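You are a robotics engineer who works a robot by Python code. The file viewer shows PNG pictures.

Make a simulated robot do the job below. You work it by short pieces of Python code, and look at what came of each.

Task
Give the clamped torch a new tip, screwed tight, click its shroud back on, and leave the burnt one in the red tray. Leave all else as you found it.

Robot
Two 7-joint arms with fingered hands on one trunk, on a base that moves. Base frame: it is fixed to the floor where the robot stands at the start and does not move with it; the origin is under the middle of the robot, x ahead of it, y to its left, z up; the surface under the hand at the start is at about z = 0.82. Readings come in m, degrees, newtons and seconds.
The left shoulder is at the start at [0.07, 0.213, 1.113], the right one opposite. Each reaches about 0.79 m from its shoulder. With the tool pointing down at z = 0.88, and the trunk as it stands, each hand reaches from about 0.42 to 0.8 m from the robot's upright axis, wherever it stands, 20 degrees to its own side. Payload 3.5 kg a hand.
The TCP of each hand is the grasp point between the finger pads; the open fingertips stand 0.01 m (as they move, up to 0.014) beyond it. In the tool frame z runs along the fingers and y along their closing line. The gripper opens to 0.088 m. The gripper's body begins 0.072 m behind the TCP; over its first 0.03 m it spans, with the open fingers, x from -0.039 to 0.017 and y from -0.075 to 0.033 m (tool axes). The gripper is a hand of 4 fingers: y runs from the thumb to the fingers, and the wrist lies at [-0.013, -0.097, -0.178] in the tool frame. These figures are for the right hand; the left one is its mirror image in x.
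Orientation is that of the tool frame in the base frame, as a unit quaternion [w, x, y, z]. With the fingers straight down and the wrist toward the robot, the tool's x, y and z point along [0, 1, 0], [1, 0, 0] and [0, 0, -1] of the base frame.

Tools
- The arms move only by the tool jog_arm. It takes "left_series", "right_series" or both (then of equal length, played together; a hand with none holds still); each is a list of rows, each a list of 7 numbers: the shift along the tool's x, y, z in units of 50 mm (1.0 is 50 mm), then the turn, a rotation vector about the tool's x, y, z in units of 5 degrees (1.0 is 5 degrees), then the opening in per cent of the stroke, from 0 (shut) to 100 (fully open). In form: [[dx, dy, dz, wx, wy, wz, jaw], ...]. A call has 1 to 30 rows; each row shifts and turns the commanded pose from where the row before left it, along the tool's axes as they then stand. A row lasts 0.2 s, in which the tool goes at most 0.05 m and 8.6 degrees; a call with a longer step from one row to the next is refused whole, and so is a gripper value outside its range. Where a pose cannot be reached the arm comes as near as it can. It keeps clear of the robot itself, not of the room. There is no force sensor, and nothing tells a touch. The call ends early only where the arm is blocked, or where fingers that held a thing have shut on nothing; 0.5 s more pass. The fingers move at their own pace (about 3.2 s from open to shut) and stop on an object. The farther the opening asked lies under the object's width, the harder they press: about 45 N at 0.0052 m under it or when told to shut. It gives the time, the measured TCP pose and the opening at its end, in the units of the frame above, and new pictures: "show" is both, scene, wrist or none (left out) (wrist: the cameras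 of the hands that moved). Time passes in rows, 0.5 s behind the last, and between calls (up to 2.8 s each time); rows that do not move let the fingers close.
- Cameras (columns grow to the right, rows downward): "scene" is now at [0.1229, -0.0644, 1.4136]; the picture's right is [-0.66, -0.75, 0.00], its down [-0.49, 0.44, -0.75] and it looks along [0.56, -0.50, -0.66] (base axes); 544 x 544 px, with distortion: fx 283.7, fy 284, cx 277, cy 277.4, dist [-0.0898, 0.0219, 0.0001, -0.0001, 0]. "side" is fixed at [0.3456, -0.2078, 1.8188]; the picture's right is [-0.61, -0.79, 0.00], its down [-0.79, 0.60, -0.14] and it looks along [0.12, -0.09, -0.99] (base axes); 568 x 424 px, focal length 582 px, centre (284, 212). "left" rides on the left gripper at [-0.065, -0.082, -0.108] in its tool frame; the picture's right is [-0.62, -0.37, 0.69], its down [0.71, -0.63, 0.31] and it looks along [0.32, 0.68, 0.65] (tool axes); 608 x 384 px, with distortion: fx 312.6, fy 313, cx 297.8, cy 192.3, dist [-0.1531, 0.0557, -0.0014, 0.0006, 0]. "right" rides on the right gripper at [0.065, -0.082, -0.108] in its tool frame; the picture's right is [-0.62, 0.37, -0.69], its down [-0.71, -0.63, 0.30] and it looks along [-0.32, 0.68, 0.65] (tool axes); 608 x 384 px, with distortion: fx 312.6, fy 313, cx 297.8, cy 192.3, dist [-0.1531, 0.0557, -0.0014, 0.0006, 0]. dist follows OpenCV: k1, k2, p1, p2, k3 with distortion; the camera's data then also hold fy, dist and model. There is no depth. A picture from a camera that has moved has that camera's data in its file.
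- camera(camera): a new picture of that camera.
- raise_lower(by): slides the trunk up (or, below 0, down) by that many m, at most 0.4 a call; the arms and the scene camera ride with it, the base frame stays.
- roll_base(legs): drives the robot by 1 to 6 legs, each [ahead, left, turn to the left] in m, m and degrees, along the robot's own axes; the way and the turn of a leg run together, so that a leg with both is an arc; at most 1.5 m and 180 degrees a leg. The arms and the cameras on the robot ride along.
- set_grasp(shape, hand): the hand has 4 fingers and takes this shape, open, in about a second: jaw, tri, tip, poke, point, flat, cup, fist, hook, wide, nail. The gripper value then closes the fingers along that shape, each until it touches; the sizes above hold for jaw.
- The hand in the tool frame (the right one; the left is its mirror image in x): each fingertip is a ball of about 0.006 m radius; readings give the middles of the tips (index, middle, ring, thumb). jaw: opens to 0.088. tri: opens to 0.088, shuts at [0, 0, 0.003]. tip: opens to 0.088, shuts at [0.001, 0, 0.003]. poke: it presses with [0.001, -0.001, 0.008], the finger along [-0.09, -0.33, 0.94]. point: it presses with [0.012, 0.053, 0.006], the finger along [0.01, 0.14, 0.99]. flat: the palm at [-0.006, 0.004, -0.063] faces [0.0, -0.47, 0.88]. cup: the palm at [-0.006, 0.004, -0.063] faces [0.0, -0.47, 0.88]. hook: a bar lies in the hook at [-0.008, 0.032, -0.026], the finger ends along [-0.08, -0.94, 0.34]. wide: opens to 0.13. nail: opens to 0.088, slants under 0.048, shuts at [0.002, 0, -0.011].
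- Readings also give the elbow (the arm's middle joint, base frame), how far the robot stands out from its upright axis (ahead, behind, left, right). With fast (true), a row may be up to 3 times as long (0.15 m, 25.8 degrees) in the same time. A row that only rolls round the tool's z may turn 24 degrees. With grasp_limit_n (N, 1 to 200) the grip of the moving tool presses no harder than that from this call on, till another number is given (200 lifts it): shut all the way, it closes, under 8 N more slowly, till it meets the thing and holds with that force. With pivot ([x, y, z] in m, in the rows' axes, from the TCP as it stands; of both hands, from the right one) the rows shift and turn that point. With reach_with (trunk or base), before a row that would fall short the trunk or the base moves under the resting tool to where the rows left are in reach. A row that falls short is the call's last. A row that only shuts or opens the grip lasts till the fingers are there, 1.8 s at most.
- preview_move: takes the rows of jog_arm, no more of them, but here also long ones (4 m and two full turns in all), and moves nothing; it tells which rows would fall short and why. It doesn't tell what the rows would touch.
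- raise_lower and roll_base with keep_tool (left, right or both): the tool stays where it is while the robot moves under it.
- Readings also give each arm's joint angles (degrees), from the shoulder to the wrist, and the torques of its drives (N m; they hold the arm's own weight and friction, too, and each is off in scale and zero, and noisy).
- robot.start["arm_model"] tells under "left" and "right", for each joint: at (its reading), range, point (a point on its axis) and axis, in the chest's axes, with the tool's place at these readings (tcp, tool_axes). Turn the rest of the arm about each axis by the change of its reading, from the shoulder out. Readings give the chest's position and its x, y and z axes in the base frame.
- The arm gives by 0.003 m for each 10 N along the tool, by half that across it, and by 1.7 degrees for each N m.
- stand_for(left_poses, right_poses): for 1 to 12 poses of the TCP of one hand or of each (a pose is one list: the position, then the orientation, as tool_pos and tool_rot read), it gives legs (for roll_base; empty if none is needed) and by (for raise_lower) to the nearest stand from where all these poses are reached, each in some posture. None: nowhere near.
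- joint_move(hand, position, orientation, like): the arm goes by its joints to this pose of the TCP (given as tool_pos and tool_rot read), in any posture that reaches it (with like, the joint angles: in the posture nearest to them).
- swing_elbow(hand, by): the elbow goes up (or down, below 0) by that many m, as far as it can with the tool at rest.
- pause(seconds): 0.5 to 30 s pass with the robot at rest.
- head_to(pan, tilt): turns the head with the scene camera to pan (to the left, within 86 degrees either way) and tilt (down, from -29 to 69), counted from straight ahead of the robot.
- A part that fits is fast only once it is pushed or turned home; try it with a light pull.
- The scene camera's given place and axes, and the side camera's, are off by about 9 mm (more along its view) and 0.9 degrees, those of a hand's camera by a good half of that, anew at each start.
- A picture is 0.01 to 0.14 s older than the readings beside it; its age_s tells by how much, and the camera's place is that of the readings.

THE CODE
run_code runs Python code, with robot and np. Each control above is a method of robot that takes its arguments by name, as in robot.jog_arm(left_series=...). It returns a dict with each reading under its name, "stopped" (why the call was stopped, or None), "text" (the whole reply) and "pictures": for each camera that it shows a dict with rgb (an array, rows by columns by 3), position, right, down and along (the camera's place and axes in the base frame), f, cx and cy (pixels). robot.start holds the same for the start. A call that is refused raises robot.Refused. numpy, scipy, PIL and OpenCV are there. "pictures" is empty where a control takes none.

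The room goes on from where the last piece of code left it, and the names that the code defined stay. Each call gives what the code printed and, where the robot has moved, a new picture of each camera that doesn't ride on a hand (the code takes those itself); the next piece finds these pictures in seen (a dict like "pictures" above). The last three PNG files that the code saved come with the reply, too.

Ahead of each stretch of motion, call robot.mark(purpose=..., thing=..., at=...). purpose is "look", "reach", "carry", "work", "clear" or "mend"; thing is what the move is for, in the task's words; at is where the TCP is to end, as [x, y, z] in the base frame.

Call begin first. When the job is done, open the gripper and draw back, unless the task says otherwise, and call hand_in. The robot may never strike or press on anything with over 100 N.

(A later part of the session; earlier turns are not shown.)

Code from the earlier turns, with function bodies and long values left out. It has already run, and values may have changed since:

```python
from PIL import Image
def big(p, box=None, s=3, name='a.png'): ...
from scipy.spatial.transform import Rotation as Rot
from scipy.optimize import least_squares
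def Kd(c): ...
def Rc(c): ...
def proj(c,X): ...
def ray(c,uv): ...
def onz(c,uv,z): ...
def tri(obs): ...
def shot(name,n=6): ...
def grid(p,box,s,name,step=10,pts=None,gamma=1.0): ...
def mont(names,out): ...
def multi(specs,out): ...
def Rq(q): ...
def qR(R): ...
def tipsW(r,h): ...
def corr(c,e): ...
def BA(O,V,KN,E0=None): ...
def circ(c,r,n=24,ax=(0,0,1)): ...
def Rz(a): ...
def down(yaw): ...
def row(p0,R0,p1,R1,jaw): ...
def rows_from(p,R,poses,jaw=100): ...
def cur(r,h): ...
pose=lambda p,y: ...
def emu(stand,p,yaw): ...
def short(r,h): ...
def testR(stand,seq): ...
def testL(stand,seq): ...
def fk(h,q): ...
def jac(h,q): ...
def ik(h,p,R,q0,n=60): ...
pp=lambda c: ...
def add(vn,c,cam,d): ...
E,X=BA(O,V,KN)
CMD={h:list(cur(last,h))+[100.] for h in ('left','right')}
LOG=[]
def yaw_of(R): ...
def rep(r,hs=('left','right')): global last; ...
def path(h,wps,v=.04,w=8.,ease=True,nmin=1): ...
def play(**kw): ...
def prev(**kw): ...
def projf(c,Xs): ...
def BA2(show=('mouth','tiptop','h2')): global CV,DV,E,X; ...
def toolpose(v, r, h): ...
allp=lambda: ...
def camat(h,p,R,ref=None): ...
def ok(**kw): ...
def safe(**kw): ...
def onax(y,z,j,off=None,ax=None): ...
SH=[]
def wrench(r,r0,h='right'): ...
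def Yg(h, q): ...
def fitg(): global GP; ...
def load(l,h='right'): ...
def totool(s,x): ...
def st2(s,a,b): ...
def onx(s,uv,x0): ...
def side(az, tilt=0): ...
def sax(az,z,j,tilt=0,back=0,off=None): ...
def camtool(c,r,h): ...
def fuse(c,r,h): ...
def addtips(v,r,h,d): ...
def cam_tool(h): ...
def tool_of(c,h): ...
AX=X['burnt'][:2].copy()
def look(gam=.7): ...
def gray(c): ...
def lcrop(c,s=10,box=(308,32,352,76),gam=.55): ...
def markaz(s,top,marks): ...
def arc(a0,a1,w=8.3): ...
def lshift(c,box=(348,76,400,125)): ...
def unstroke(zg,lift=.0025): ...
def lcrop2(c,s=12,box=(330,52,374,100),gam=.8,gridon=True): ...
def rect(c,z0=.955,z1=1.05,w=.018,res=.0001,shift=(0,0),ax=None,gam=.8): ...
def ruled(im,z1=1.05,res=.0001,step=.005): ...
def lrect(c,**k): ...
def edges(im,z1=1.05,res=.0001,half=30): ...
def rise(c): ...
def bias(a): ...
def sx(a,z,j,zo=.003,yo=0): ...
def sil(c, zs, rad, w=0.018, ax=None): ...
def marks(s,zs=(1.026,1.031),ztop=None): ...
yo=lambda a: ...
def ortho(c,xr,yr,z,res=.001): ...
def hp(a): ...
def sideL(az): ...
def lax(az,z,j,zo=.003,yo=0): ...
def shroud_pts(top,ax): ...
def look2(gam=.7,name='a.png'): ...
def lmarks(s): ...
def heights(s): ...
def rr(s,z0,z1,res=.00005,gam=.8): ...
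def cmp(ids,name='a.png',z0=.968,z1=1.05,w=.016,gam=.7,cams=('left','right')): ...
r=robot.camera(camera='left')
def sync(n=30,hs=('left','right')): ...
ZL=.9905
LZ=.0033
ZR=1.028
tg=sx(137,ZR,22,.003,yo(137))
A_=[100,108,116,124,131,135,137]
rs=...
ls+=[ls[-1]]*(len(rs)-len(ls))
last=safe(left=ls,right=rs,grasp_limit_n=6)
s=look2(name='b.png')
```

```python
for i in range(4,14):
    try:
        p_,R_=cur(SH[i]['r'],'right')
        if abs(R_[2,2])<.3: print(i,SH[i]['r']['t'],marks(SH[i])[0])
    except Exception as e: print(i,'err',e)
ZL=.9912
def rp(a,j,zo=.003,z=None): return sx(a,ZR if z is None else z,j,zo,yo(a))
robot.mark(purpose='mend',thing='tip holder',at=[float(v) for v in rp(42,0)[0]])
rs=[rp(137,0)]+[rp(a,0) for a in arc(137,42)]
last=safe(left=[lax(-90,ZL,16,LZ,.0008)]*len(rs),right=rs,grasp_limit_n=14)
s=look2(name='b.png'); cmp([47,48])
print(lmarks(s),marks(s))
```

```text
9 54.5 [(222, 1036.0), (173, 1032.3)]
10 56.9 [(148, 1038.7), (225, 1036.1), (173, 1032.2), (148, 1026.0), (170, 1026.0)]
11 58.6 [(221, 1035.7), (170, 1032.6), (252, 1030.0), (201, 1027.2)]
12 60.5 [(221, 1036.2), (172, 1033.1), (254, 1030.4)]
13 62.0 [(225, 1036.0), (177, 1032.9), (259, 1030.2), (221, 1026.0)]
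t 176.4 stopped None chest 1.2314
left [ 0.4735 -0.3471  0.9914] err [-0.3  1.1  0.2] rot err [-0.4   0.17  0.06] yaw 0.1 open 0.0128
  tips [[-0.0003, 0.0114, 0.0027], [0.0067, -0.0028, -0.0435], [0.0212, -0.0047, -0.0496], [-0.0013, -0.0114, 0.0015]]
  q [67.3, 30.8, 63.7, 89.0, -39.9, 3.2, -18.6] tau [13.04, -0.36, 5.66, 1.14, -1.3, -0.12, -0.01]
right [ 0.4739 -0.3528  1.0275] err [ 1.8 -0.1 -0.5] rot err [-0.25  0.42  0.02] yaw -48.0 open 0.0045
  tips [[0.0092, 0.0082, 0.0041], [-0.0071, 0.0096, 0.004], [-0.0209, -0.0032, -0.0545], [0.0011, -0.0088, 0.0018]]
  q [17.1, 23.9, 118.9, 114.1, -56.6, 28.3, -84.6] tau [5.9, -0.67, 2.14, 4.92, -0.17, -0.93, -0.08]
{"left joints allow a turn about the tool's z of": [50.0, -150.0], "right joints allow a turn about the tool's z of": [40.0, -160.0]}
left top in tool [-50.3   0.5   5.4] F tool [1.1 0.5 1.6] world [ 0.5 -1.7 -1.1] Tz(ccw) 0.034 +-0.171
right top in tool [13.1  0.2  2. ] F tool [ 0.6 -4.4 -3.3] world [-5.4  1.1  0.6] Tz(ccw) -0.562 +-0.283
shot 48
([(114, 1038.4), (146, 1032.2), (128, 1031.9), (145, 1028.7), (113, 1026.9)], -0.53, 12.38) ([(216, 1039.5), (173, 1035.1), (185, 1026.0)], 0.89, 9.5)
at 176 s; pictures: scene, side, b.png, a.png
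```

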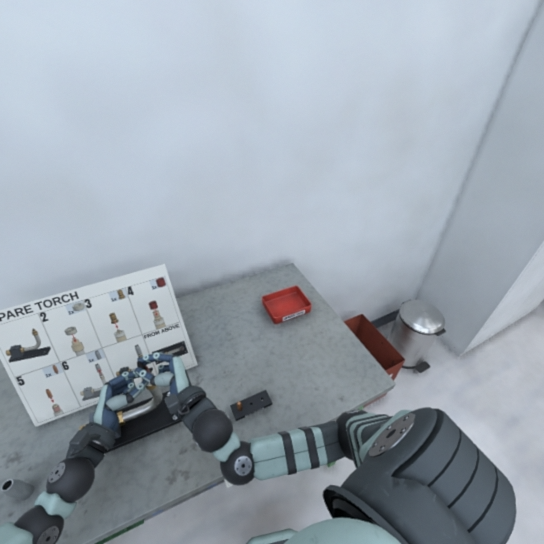

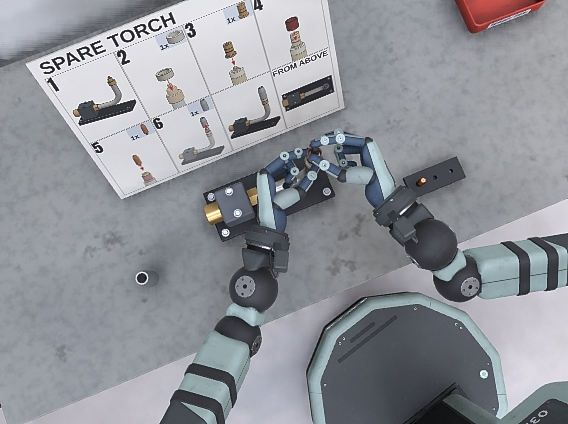

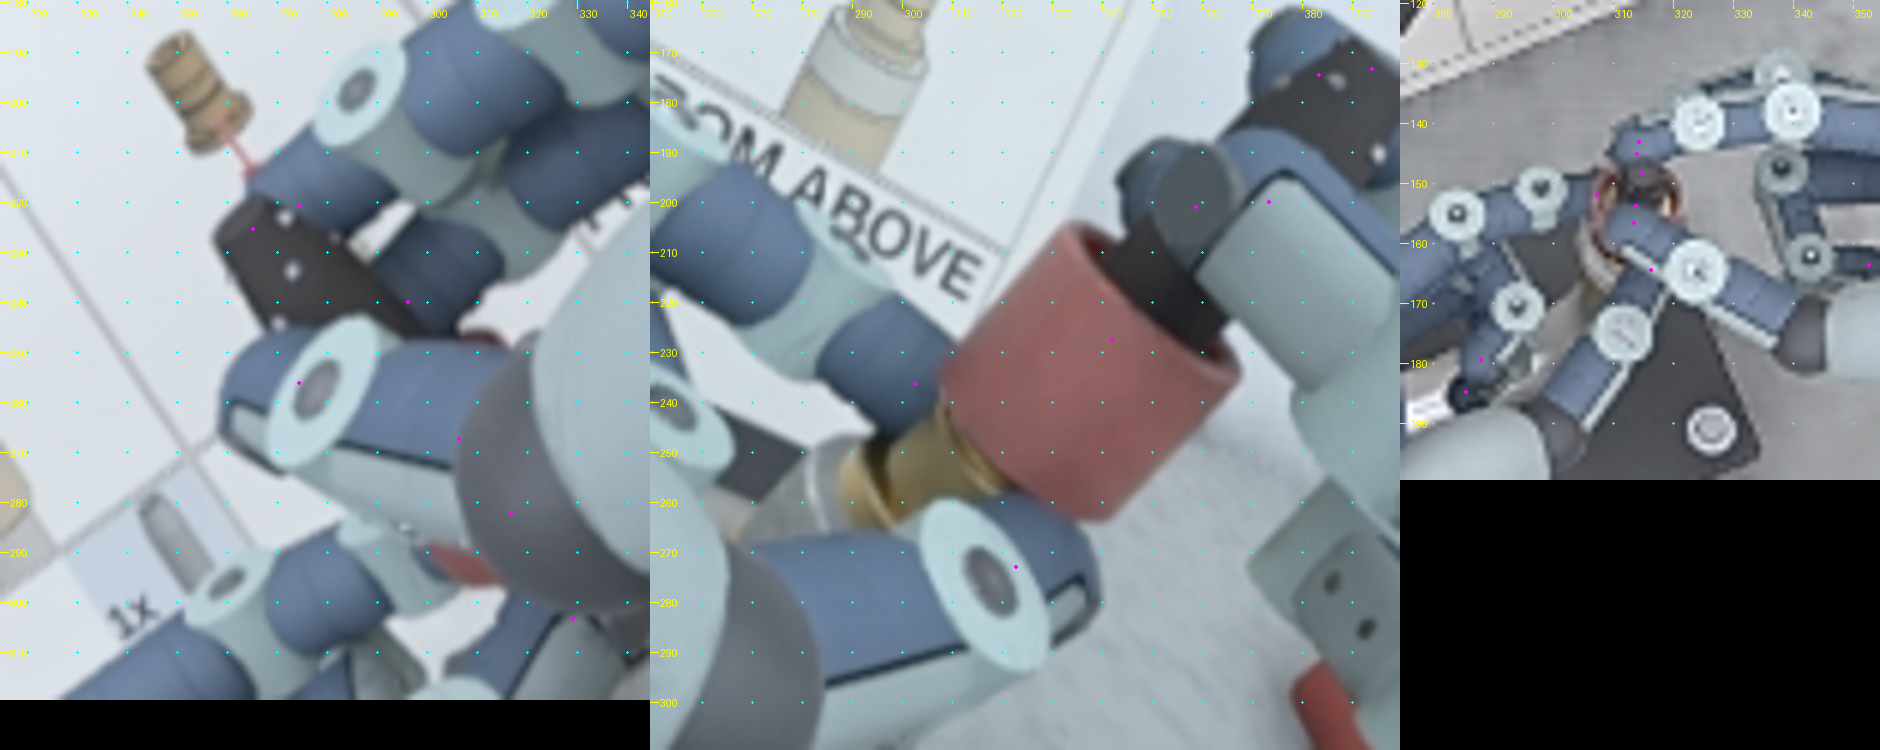

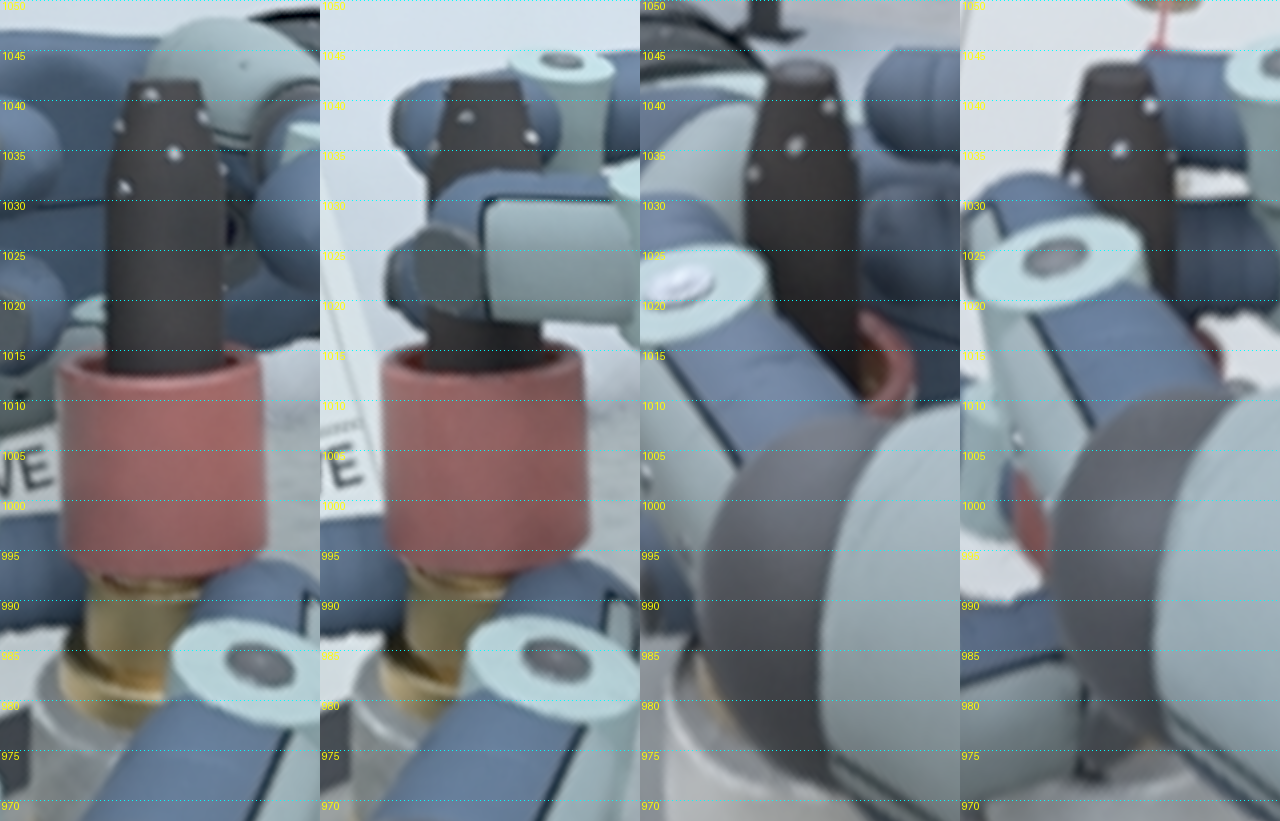

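```python
robot.mark(purpose='mend',thing='tip holder',at=[float(v) for v in rp(62,0)[0]])
rs=[rp(42,22)]+[rp(a,22,.0035) for a in arc(42,135)]+[rp(135,0,.0035)]+[rp(a,0,.0035) for a in arc(135,62)]
ls=[lax(-90,ZL,16,.0026,.0008)]*len(rs)
print(len(rs))
last=safe(left=ls,right=rs,grasp_limit_n=24)
s=look2(name='b.png'); cmp([48,49])
print(lmarks(s),marks(s))
```

```text
25
t 184.9 stopped None chest 1.2309
left [ 0.474  -0.348   0.9914] err [0.2 0.9 0.2] rot err [-0.4   0.17  0.06] yaw 0.1 open 0.0124
  tips [[0.0001, 0.0128, 0.0031], [0.0071, -0.0028, -0.0454], [0.0215, -0.0058, -0.0503], [-0.0001, -0.0112, 0.0023]]
  q [67.4, 30.7, 63.7, 89.1, -39.9, 3.5, -18.7] tau [13.69, -0.62, 5.65, 1.13, -1.22, -0.17, -0.01]
right [ 0.4733 -0.3539  1.029 ] err [0.6 0.4 1. ] rot err [-0.11  0.03 -0.13] yaw -28.1 open 0.0057
  tips [[0.0052, 0.0083, 0.0025], [-0.0075, 0.0091, 0.0028], [-0.0209, -0.0032, -0.0545], [-0.0014, -0.0088, 0.0022]]
  q [21.0, 40.7, 124.3, 114.6, -25.3, 20.6, -55.4] tau [6.8, 3.44, 4.12, 4.38, -0.77, -0.64, -0.02]
{"left joints allow a turn about the tool's z of": [50.0, -150.0], "right joints allow a turn about the tool's z of": [230.0, -200.0]}
left top in tool [-50.1   1.    4.3] F tool [1.2 1.6 2.3] world [ 1.7 -2.3 -1.2] Tz(ccw) -0.177 +-0.171
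right top in tool [12.  -0.   3.6] F tool [-0.4 -1.7 -2.9] world [-2.9 -1.8 -0.4] Tz(ccw) 0.132 +-0.209
shot 49
([(142, 1035.6), (90, 1032.2), (173, 1031.8), (134, 1028.2)], -1.66, 13.02) ([(192, 1038.3), (221, 1031.9), (188, 1027.2), (245, 1026.0)], -1.38, 11.65)
at 185 s; pictures: scene, side, b.png, a.png
```

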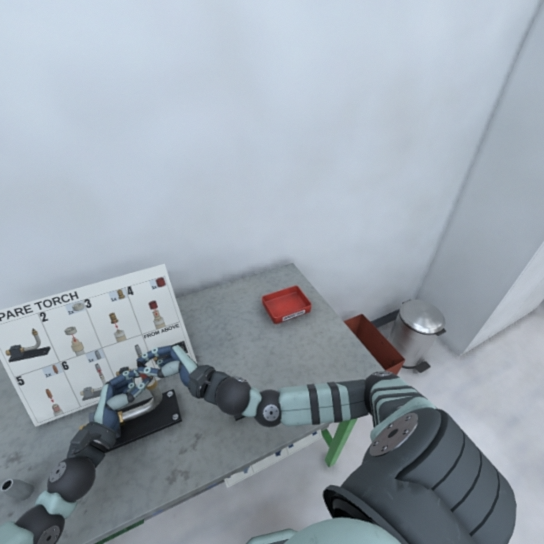

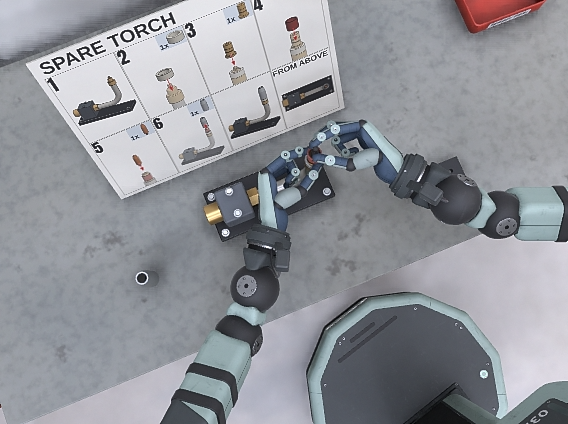

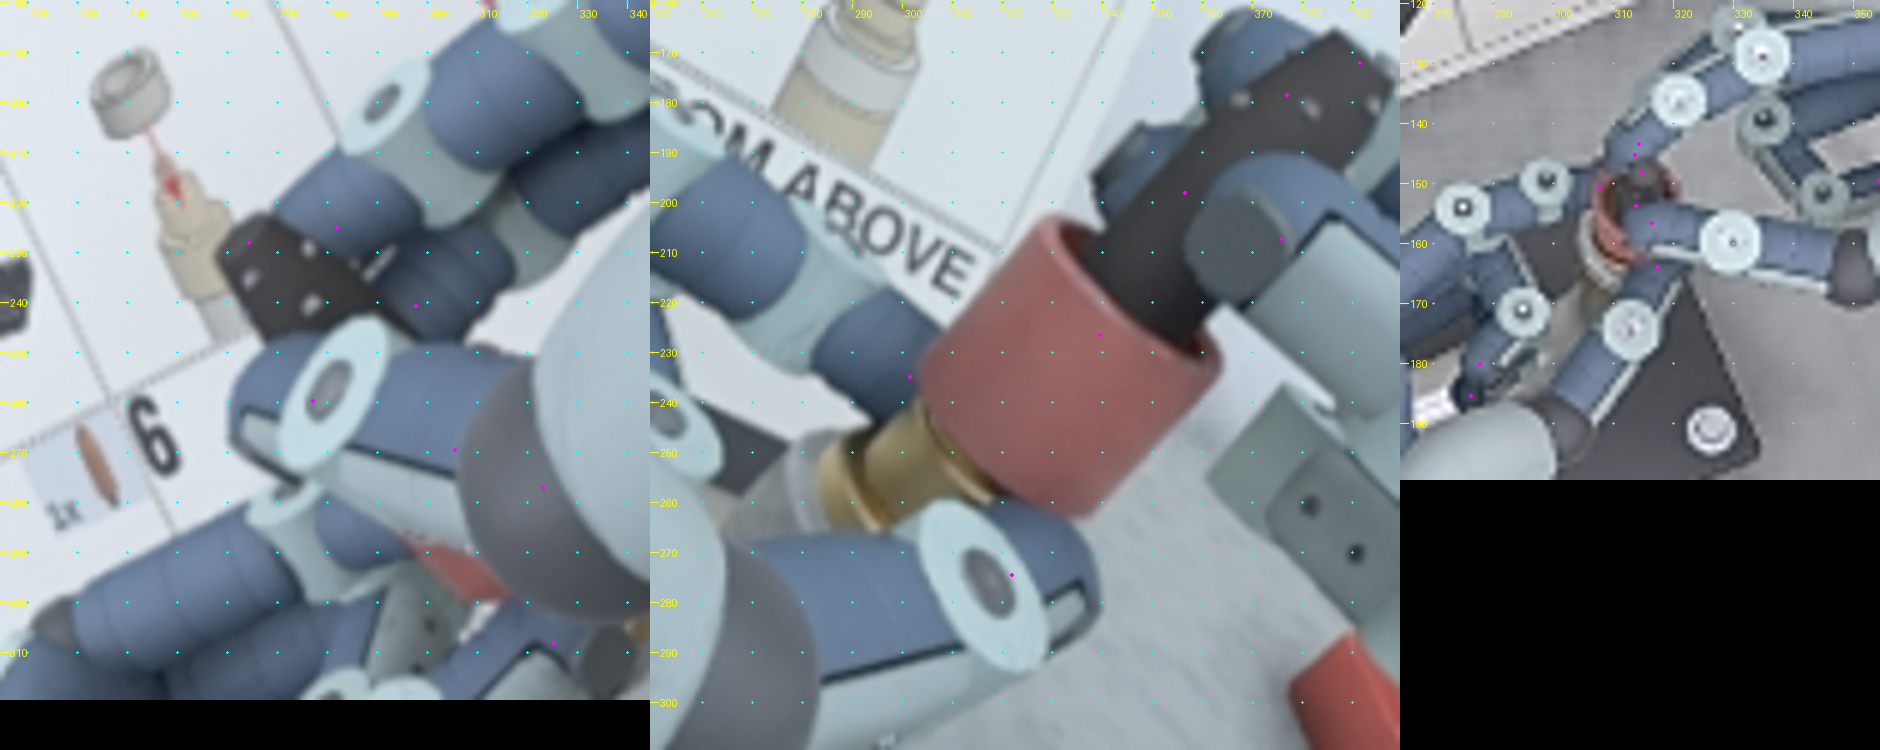

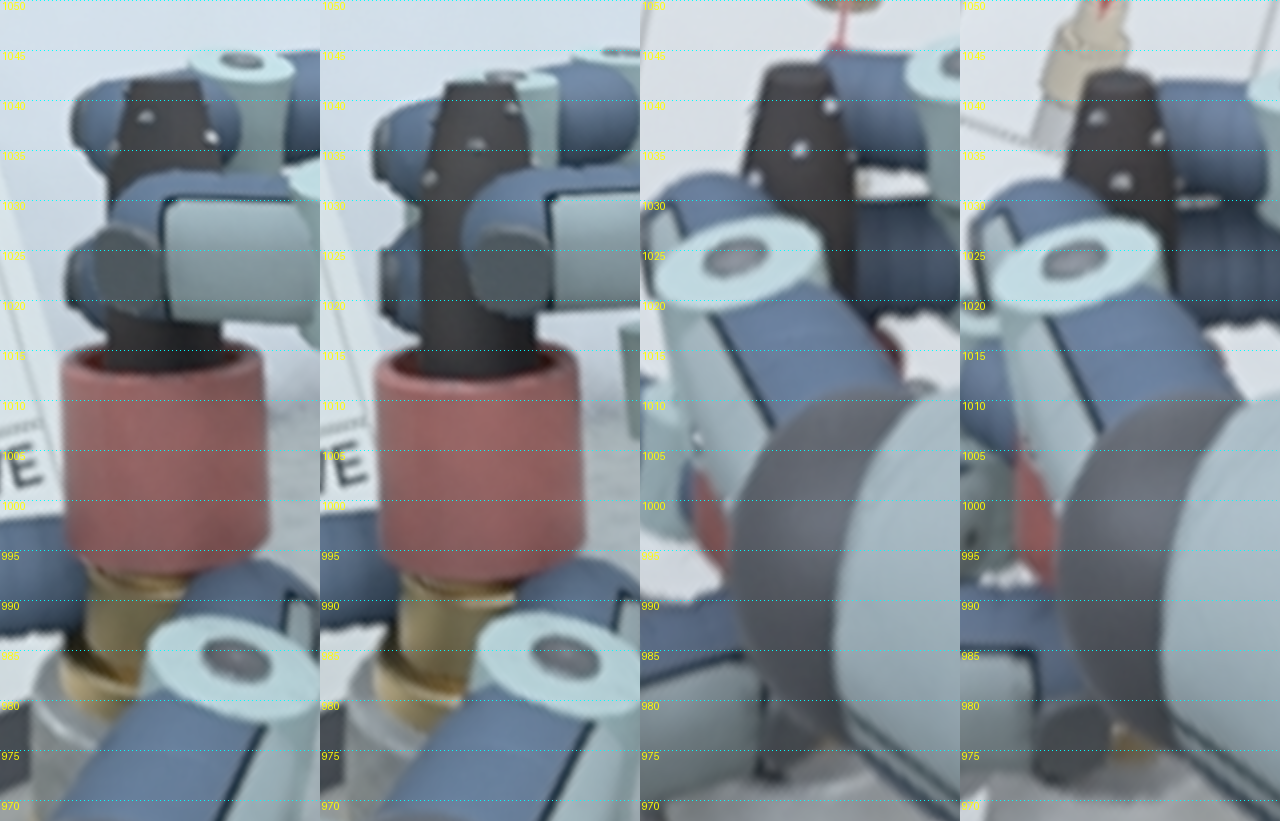

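```python
MK={'m0':(148,1038.7),'m1':(222,1036),'m2':(173,1032.5),'m3':(252,1030.2),'m4':(100,1035.2)}
for i in range(9,50):
    try:
        p_,R_=cur(SH[i]['r'],'right')
        if abs(R_[2,2])<.3: print(i,SH[i]['r']['t'],'az %.0f'%np.degrees(np.arctan2(R_[1,2],R_[0,2])),'op',SH[i]['r']['right_opening'],[m for m in marks(SH[i])[0] if m[1]>1029])
    except Exception as e: print(i,'err',e)
```

```text
9 54.5 az 45 op 0.0267 [(222, 1036.0), (173, 1032.3)]
10 56.9 az 45 op 0.0044 [(148, 1038.7), (225, 1036.1), (173, 1032.2)]
11 58.6 az 75 op 0.002 [(221, 1035.7), (170, 1032.6), (252, 1030.0)]
12 60.5 az 75 op 0.0197 [(221, 1036.2), (172, 1033.1), (254, 1030.4)]
13 62.0 az 75 op 0.0044 [(225, 1036.0), (177, 1032.9), (259, 1030.2)]
14 63.4 az 94 op 0.004 [(239, 1035.9), (270, 1029.8)]
15 64.9 az 125 op 0.0039 [(264, 1035.4), (217, 1032.6), (297, 1029.5)]
16 66.0 az 138 op 0.0047 [(321, 1039.0), (275, 1035.0)]
17 69.4 az 30 op 0.0203 [(189, 1038.0), (140, 1034.6), (220, 1032.5)]
18 73.5 az 135 op 0.0107 [(287, 1039.1), (237, 1035.8), (323, 1033.4)]
19 78.9 az 28 op 0.0058 [(151, 1037.4), (182, 1031.2)]
20 82.2 az 135 op 0.0062 [(254, 1037.8), (287, 1031.4)]
21 85.6 az 28 op 0.0053 [(155, 1037.8), (187, 1031.6)]
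22 90.1 az 132 op 0.0327 [(290, 1039.2), (239, 1035.7)]
23 94.4 az 28 op 0.0169 [(200, 1038.8), (150, 1035.3)]
24 98.7 az 130 op 0.0286 [(274, 1037.1), (310, 1031.6)]
25 102.4 az 59 op 0.0097 [(160, 1039.0), (242, 1036.6), (191, 1033.0)]
26 103.5 az 58 op 0.0112 [(160, 1039.3), (244, 1037.0), (188, 1033.3)]
27 105.8 az 30 op 0.017 [(158, 1038.4), (189, 1032.3)]
28 109.0 az 65 op 0.007 [(185, 1038.0), (216, 1031.8)]
29 111.4 az 135 op 0.0067 [(254, 1037.6), (284, 1031.4)]
30 114.5 az 80 op 0.0189 [(249, 1038.9), (200, 1035.1)]
31 124.9 az 80 op 0.0189 [(246, 1038.3), (197, 1034.6)]
32 126.4 az 80 op 0.0189 [(245, 1038.2), (199, 1034.6)]
33 130.4 az 80 op 0.0057 [(250, 1038.2), (204, 1034.4)]
34 131.8 az 105 op 0.0056 [(274, 1038.2), (225, 1034.5)]
35 133.2 az 135 op 0.0072 [(297, 1038.7), (247, 1035.1)]
36 138.9 az 42 op 0.0067 [(156, 1037.7), (189, 1031.3)]
37 141.9 az 135 op 0.0069 [(316, 1035.4), (263, 1031.4)]
38 149.7 az 45 op 0.02 [(160, 1036.5), (236, 1034.9), (190, 1030.2)]
39 152.9 az 45 op 0.0099 [(185, 1037.8), (184, 1033.4), (184, 1029.2)]
40 155.3 az 65 op 0.027 [(245, 1036.2), (193, 1032.5)]
41 158.3 az 65 op 0.0177 [(163, 1038.3), (245, 1035.8), (193, 1031.9)]
42 160.9 az 65 op 0.0177 [(242, 1035.7), (191, 1031.9)]
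43 163.8 az 45 op 0.0201 [(149, 1037.6), (227, 1035.7), (184, 1031.2)]
44 165.3 az 45 op 0.0094 [(187, 1037.6), (170, 1032.5), (212, 1031.4)]
45 167.0 az 75 op 0.0081 [(194, 1037.3), (188, 1032.3)]
46 169.0 az 81 op 0.0 [(221, 1034.7), (214, 1031.9)]
47 172.3 az 137 op 0.0198 [(320, 1039.4), (272, 1035.4)]
48 176.4 az 42 op 0.0045 [(216, 1039.5), (173, 1035.1)]
49 184.9 az 62 op 0.0057 [(192, 1038.3), (221, 1031.9)]
at 185 s; pictures: none, as the robot has not moved
```

```python
robot.mark(purpose='mend',thing='tip holder',at=[float(v) for v in rp(42,0)[0]])
rs=[sx(a,ZR,0,.003,0) for a in arc(62,42,6)]
last=safe(right=rs,grasp_limit_n=24)
s=look2(name='b.png'); cmp([49,50])
print(lmarks(s),marks(s))
```

```text
t 186.4 stopped None chest 1.2319
right [ 0.4722 -0.3536  1.0285] err [-0.4 -0.4  0.5] rot err [ 0.05  0.1  -0.16] yaw -48.2 open 0.0057
  tips [[0.0052, 0.0083, 0.0025], [-0.0075, 0.0091, 0.0028], [-0.0221, -0.0031, -0.0547], [-0.0014, -0.0088, 0.0022]]
  q [14.9, 22.6, 122.1, 114.4, -54.1, 27.2, -85.5] tau [5.36, -0.19, 1.7, 3.96, 0.16, -0.33, -0.07]
{"right joints allow a turn about the tool's z of": [40.0, -160.0]}
left top in tool [-50.2   1.7   3.4] F tool [ 0.3 -0.6 -0.3] world [-0.6  0.3 -0.3] Tz(ccw) 0.023 +-0.171
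right top in tool [12.7 -0.9  3.3] F tool [-2.1 -2.  -0.9] world [-2.   0.9 -2.1] Tz(ccw) -0.060 +-0.278
shot 50
([(163, 1038.6), (110, 1035.1), (148, 1031.4), (151, 1027.8), (115, 1026.0)], -0.3, 15.49) ([(177, 1038.0), (201, 1031.5), (136, 1026.0), (221, 1026.0)], -1.11, 10.93)
at 186 s; pictures: scene, side, b.png, a.png
```

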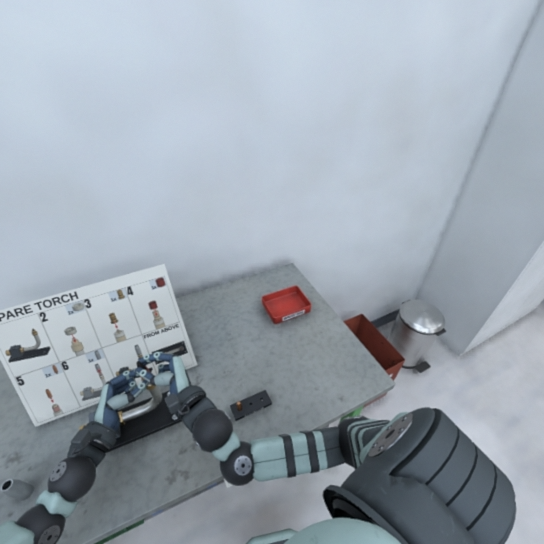

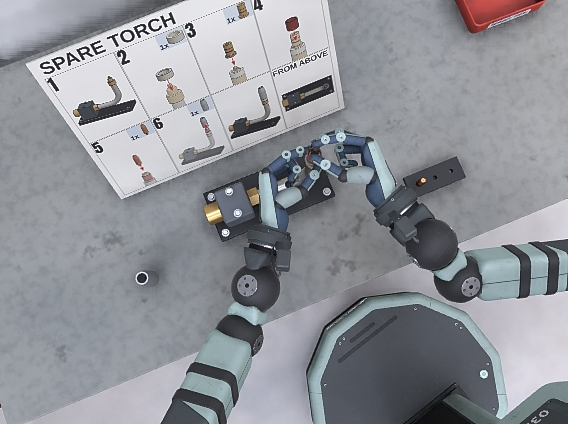

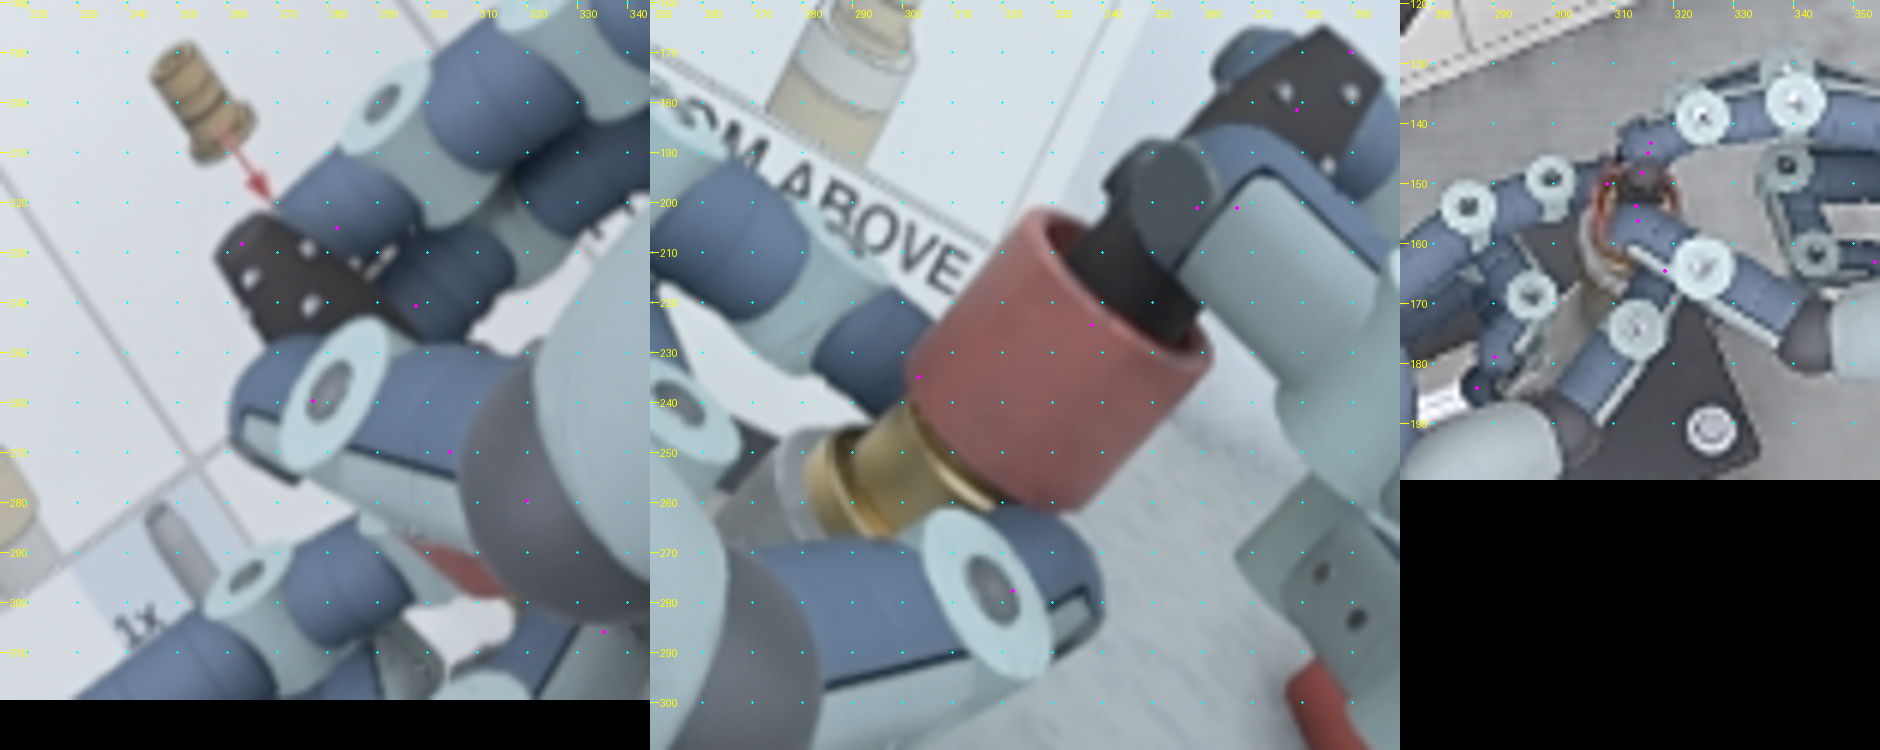

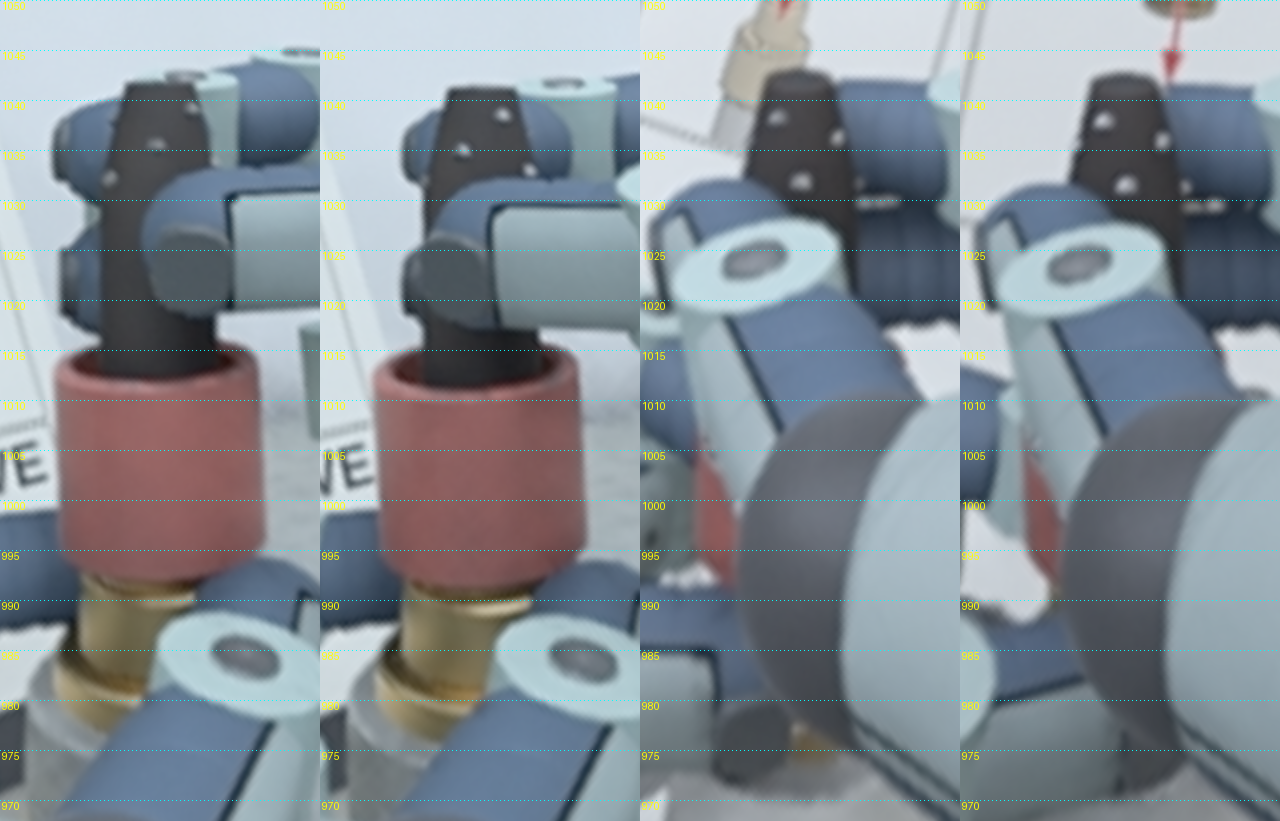

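```python
robot.mark(purpose='mend',thing='tip holder',at=[float(v) for v in rp(55,0)[0]])
ZR=1.0268
rs=[sx(42,1.028,22,.003,0)]+[sx(a,ZR,22,.003,0) for a in arc(42,90)]+[sx(90,ZR,0,.003,0)]+[sx(a,ZR,0,.003,0) for a in arc(90,55,6)]
last=safe(right=rs,grasp_limit_n=28)
s=look2(name='b.png'); cmp([50,51])
print(lmarks(s),marks(s))
```

```text
t 191.9 stopped None chest 1.2324
right [ 0.4738 -0.3531  1.0269] err [0.8 0.7 0.1] rot err [-0.08  0.32  0.38] yaw -34.6 open 0.006
  tips [[0.0082, 0.0088, 0.0025], [-0.0073, 0.0096, 0.0043], [-0.0219, -0.0039, -0.0547], [0.0, -0.0091, 0.0009]]
  q [18.9, 35.8, 122.9, 115.3, -34.6, 25.0, -64.2] tau [6.31, 3.02, 4.18, 3.41, -1.07, -0.23, -0.09]
{"right joints allow a turn about the tool's z of": [230.0, -190.0]}
left top in tool [-49.8   0.9   3.5] F tool [0.6 0.2 0.4] world [ 0.2 -0.4 -0.6] Tz(ccw) -0.050 +-0.171
right top in tool [13.9 -0.6  2.5] F tool [-1.3  0.2 -2.7] world [-1.4 -2.3 -1.3] Tz(ccw) -0.210 +-0.233
shot 51
([(143, 1038.9), (94, 1035.4), (176, 1033.1), (146, 1031.0), (166, 1029.1), (115, 1026.8), (157, 1026.0)], -0.93, 12.16) ([(220, 1035.5), (172, 1032.1), (251, 1030.0), (219, 1026.0)], 0.33, 12.81)
at 192 s; pictures: scene, side, b.png, a.png
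```

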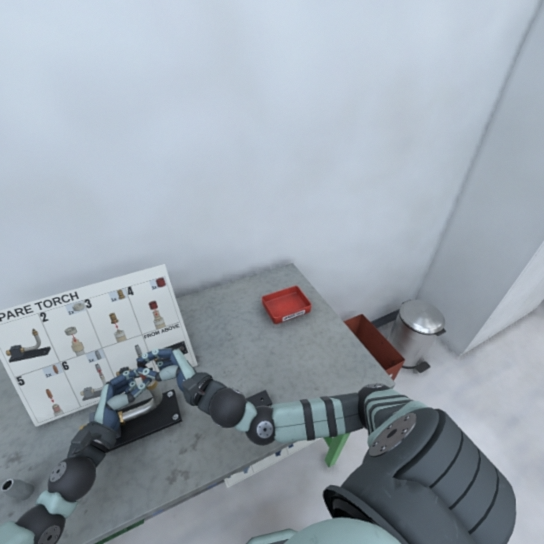

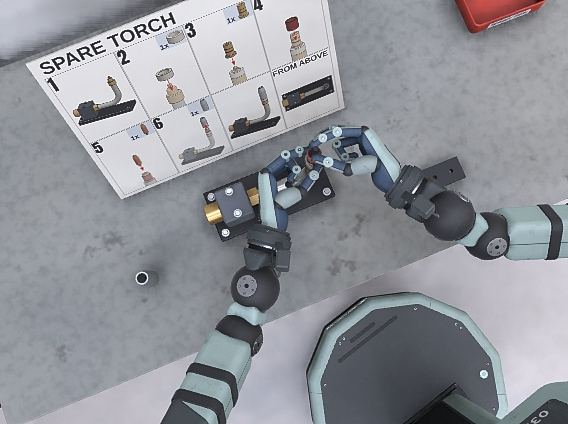

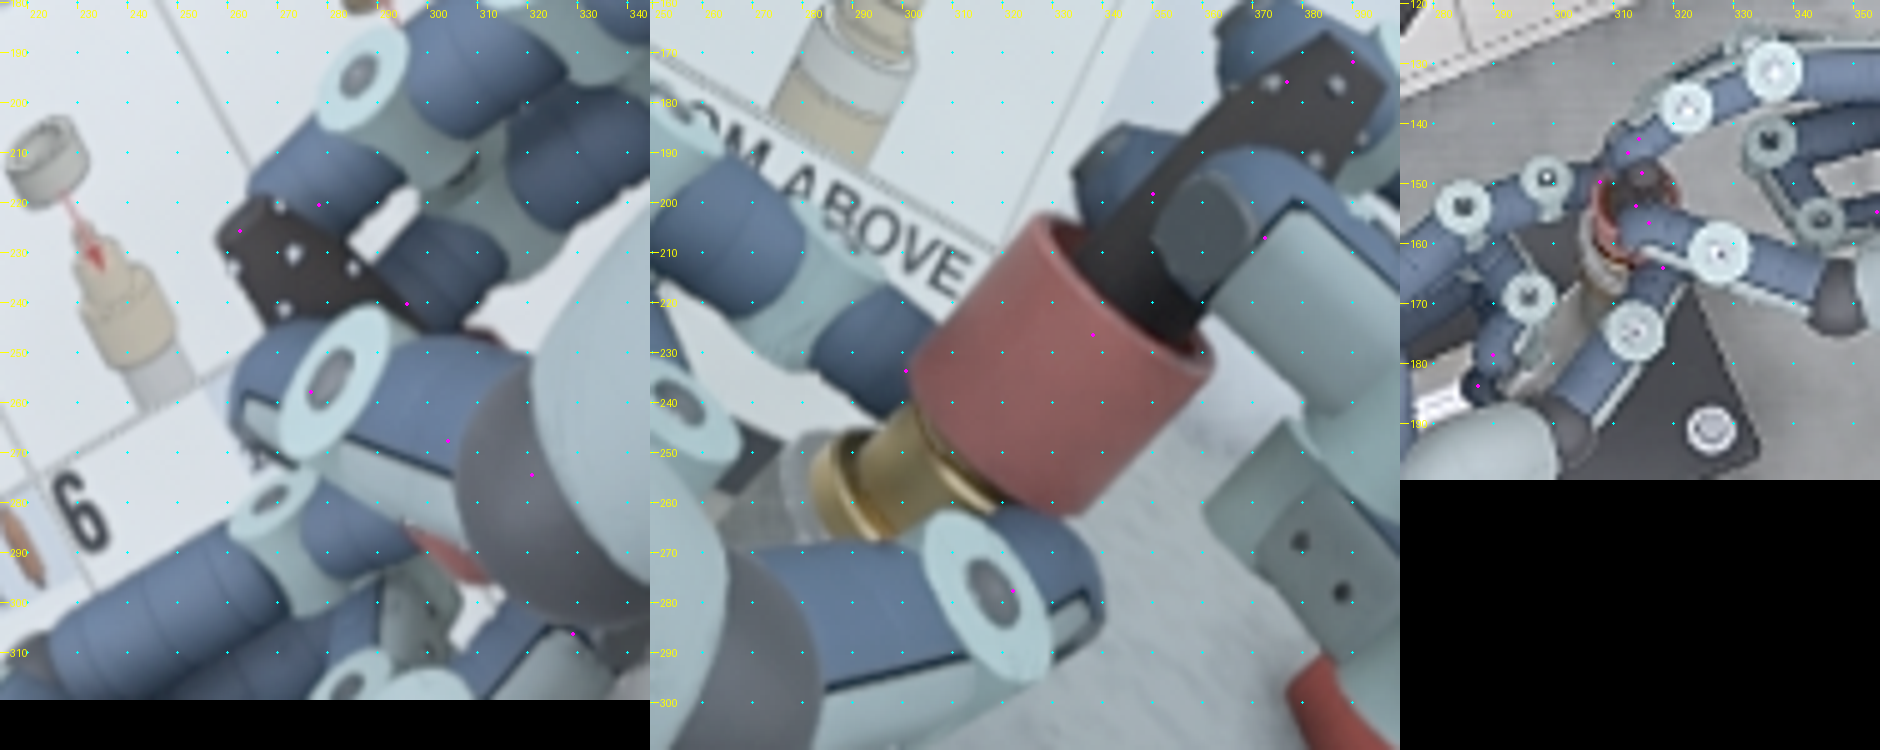

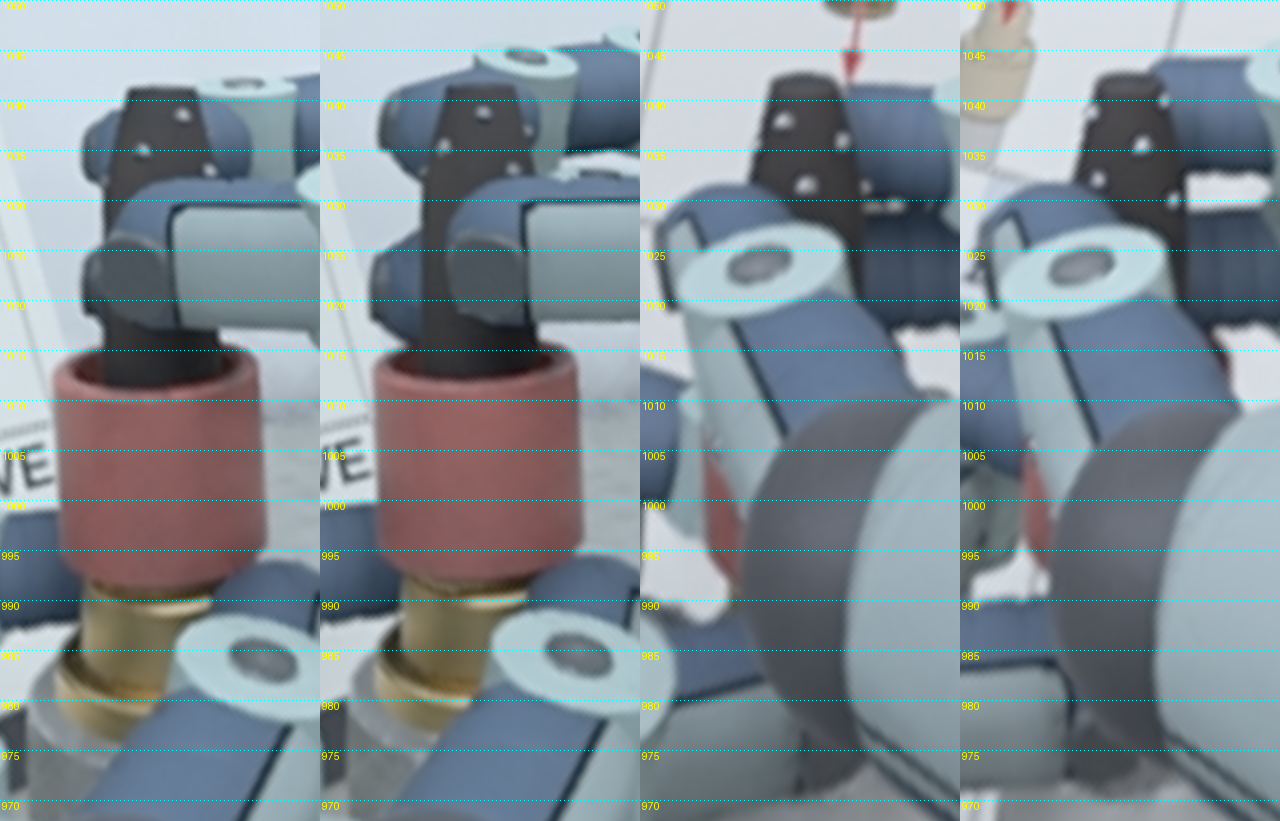

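```python
ims=[]
for i in (47,48,49,51):
    c=corr(SH[i]['left'],E['left'])
    a=rect(c,z0=.962,z1=.996,w=.017,res=.00007,gam=.8); b=rect(c,z0=1.034,z1=1.046,w=.017,res=.00007,gam=.8)
    ims.append(np.vstack([np.array(ruled(b,1.046,.00007,.002)),np.array(ruled(a,.996,.00007,.002))]))
Image.fromarray(np.hstack(ims)).save('a.png')
```

```text
at 192 s; pictures: a.png
```

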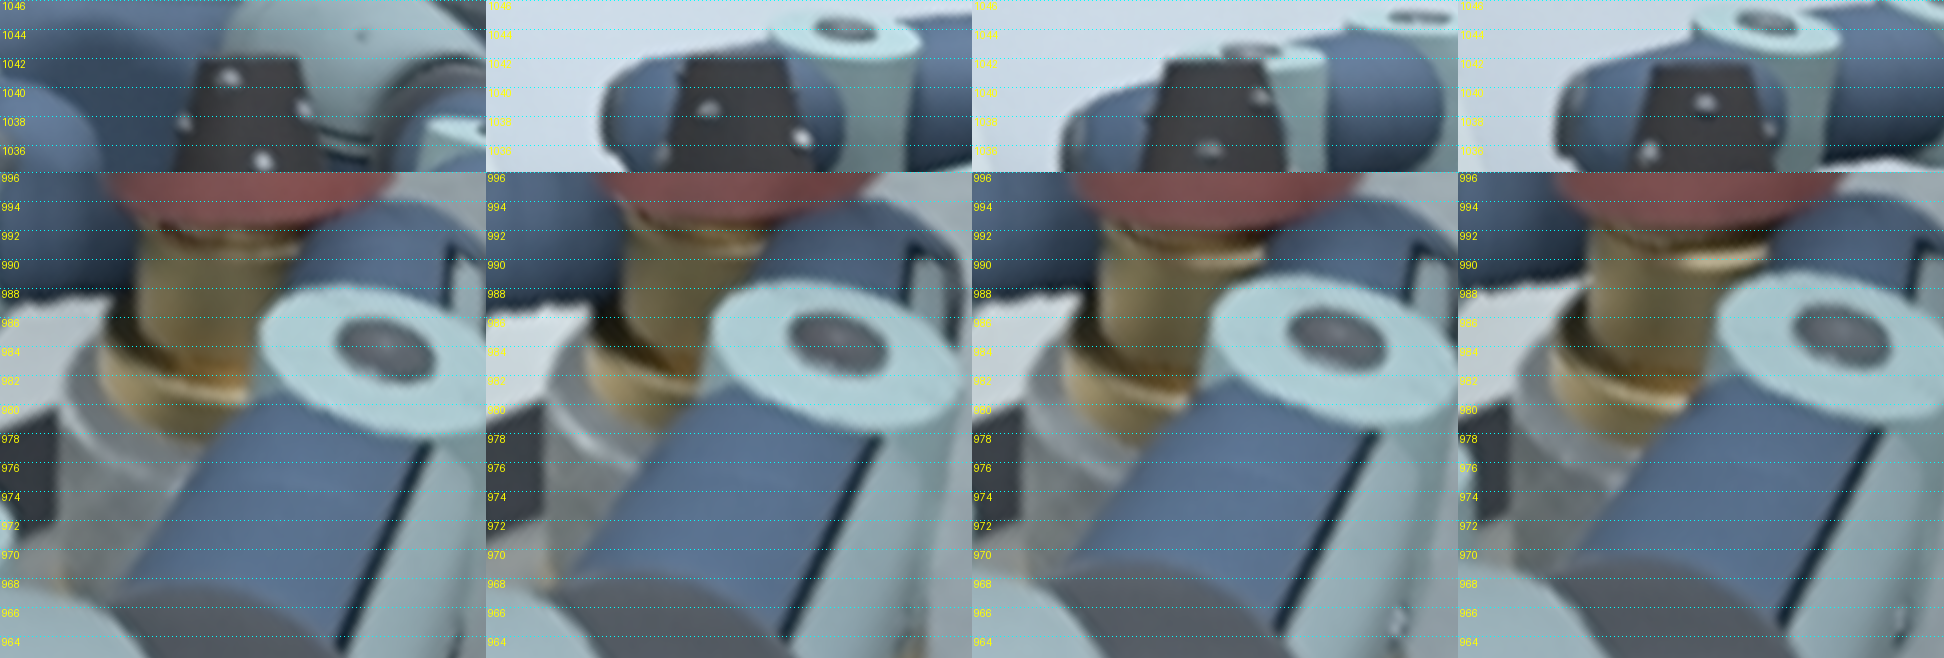

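```python
robot.mark(purpose='work',thing='tip holder',at=[float(v) for v in CMD['left'][0]])
last=safe(left=[(CMD['left'][0],CMD['left'][1],0)],grasp_limit_n=36)
s=look2(name='b.png')
```

```text
t 192.8 stopped None chest 1.2321
left [ 0.4723 -0.3465  0.9906] err [-1.5  2.4 -0.6] rot err [-0.29  0.17  0.06] yaw 0.1 open 0.0103
  tips [[-0.0012, 0.0108, 0.0029], [0.007, -0.0026, -0.045], [0.0209, -0.0042, -0.0519], [-0.0005, -0.0069, 0.0009]]
  q [67.3, 30.7, 63.7, 89.0, -39.9, 3.3, -18.7] tau [14.15, -0.99, 6.27, 1.19, -1.47, -0.12, 0.03]
{"left joints allow a turn about the tool's z of": [50.0, -150.0]}
left top in tool [-50.3   2.2   5.8] F tool [0.4 2.4 3.3] world [ 2.4 -3.3 -0.3] Tz(ccw) -0.110 +-0.171
right top in tool [14.3  0.3  2.5] F tool [-0.6  0.1 -1.1] world [-0.5 -0.9 -0.6] Tz(ccw) 0.132 +-0.232
shot 52
at 193 s; pictures: scene, side, b.png
```

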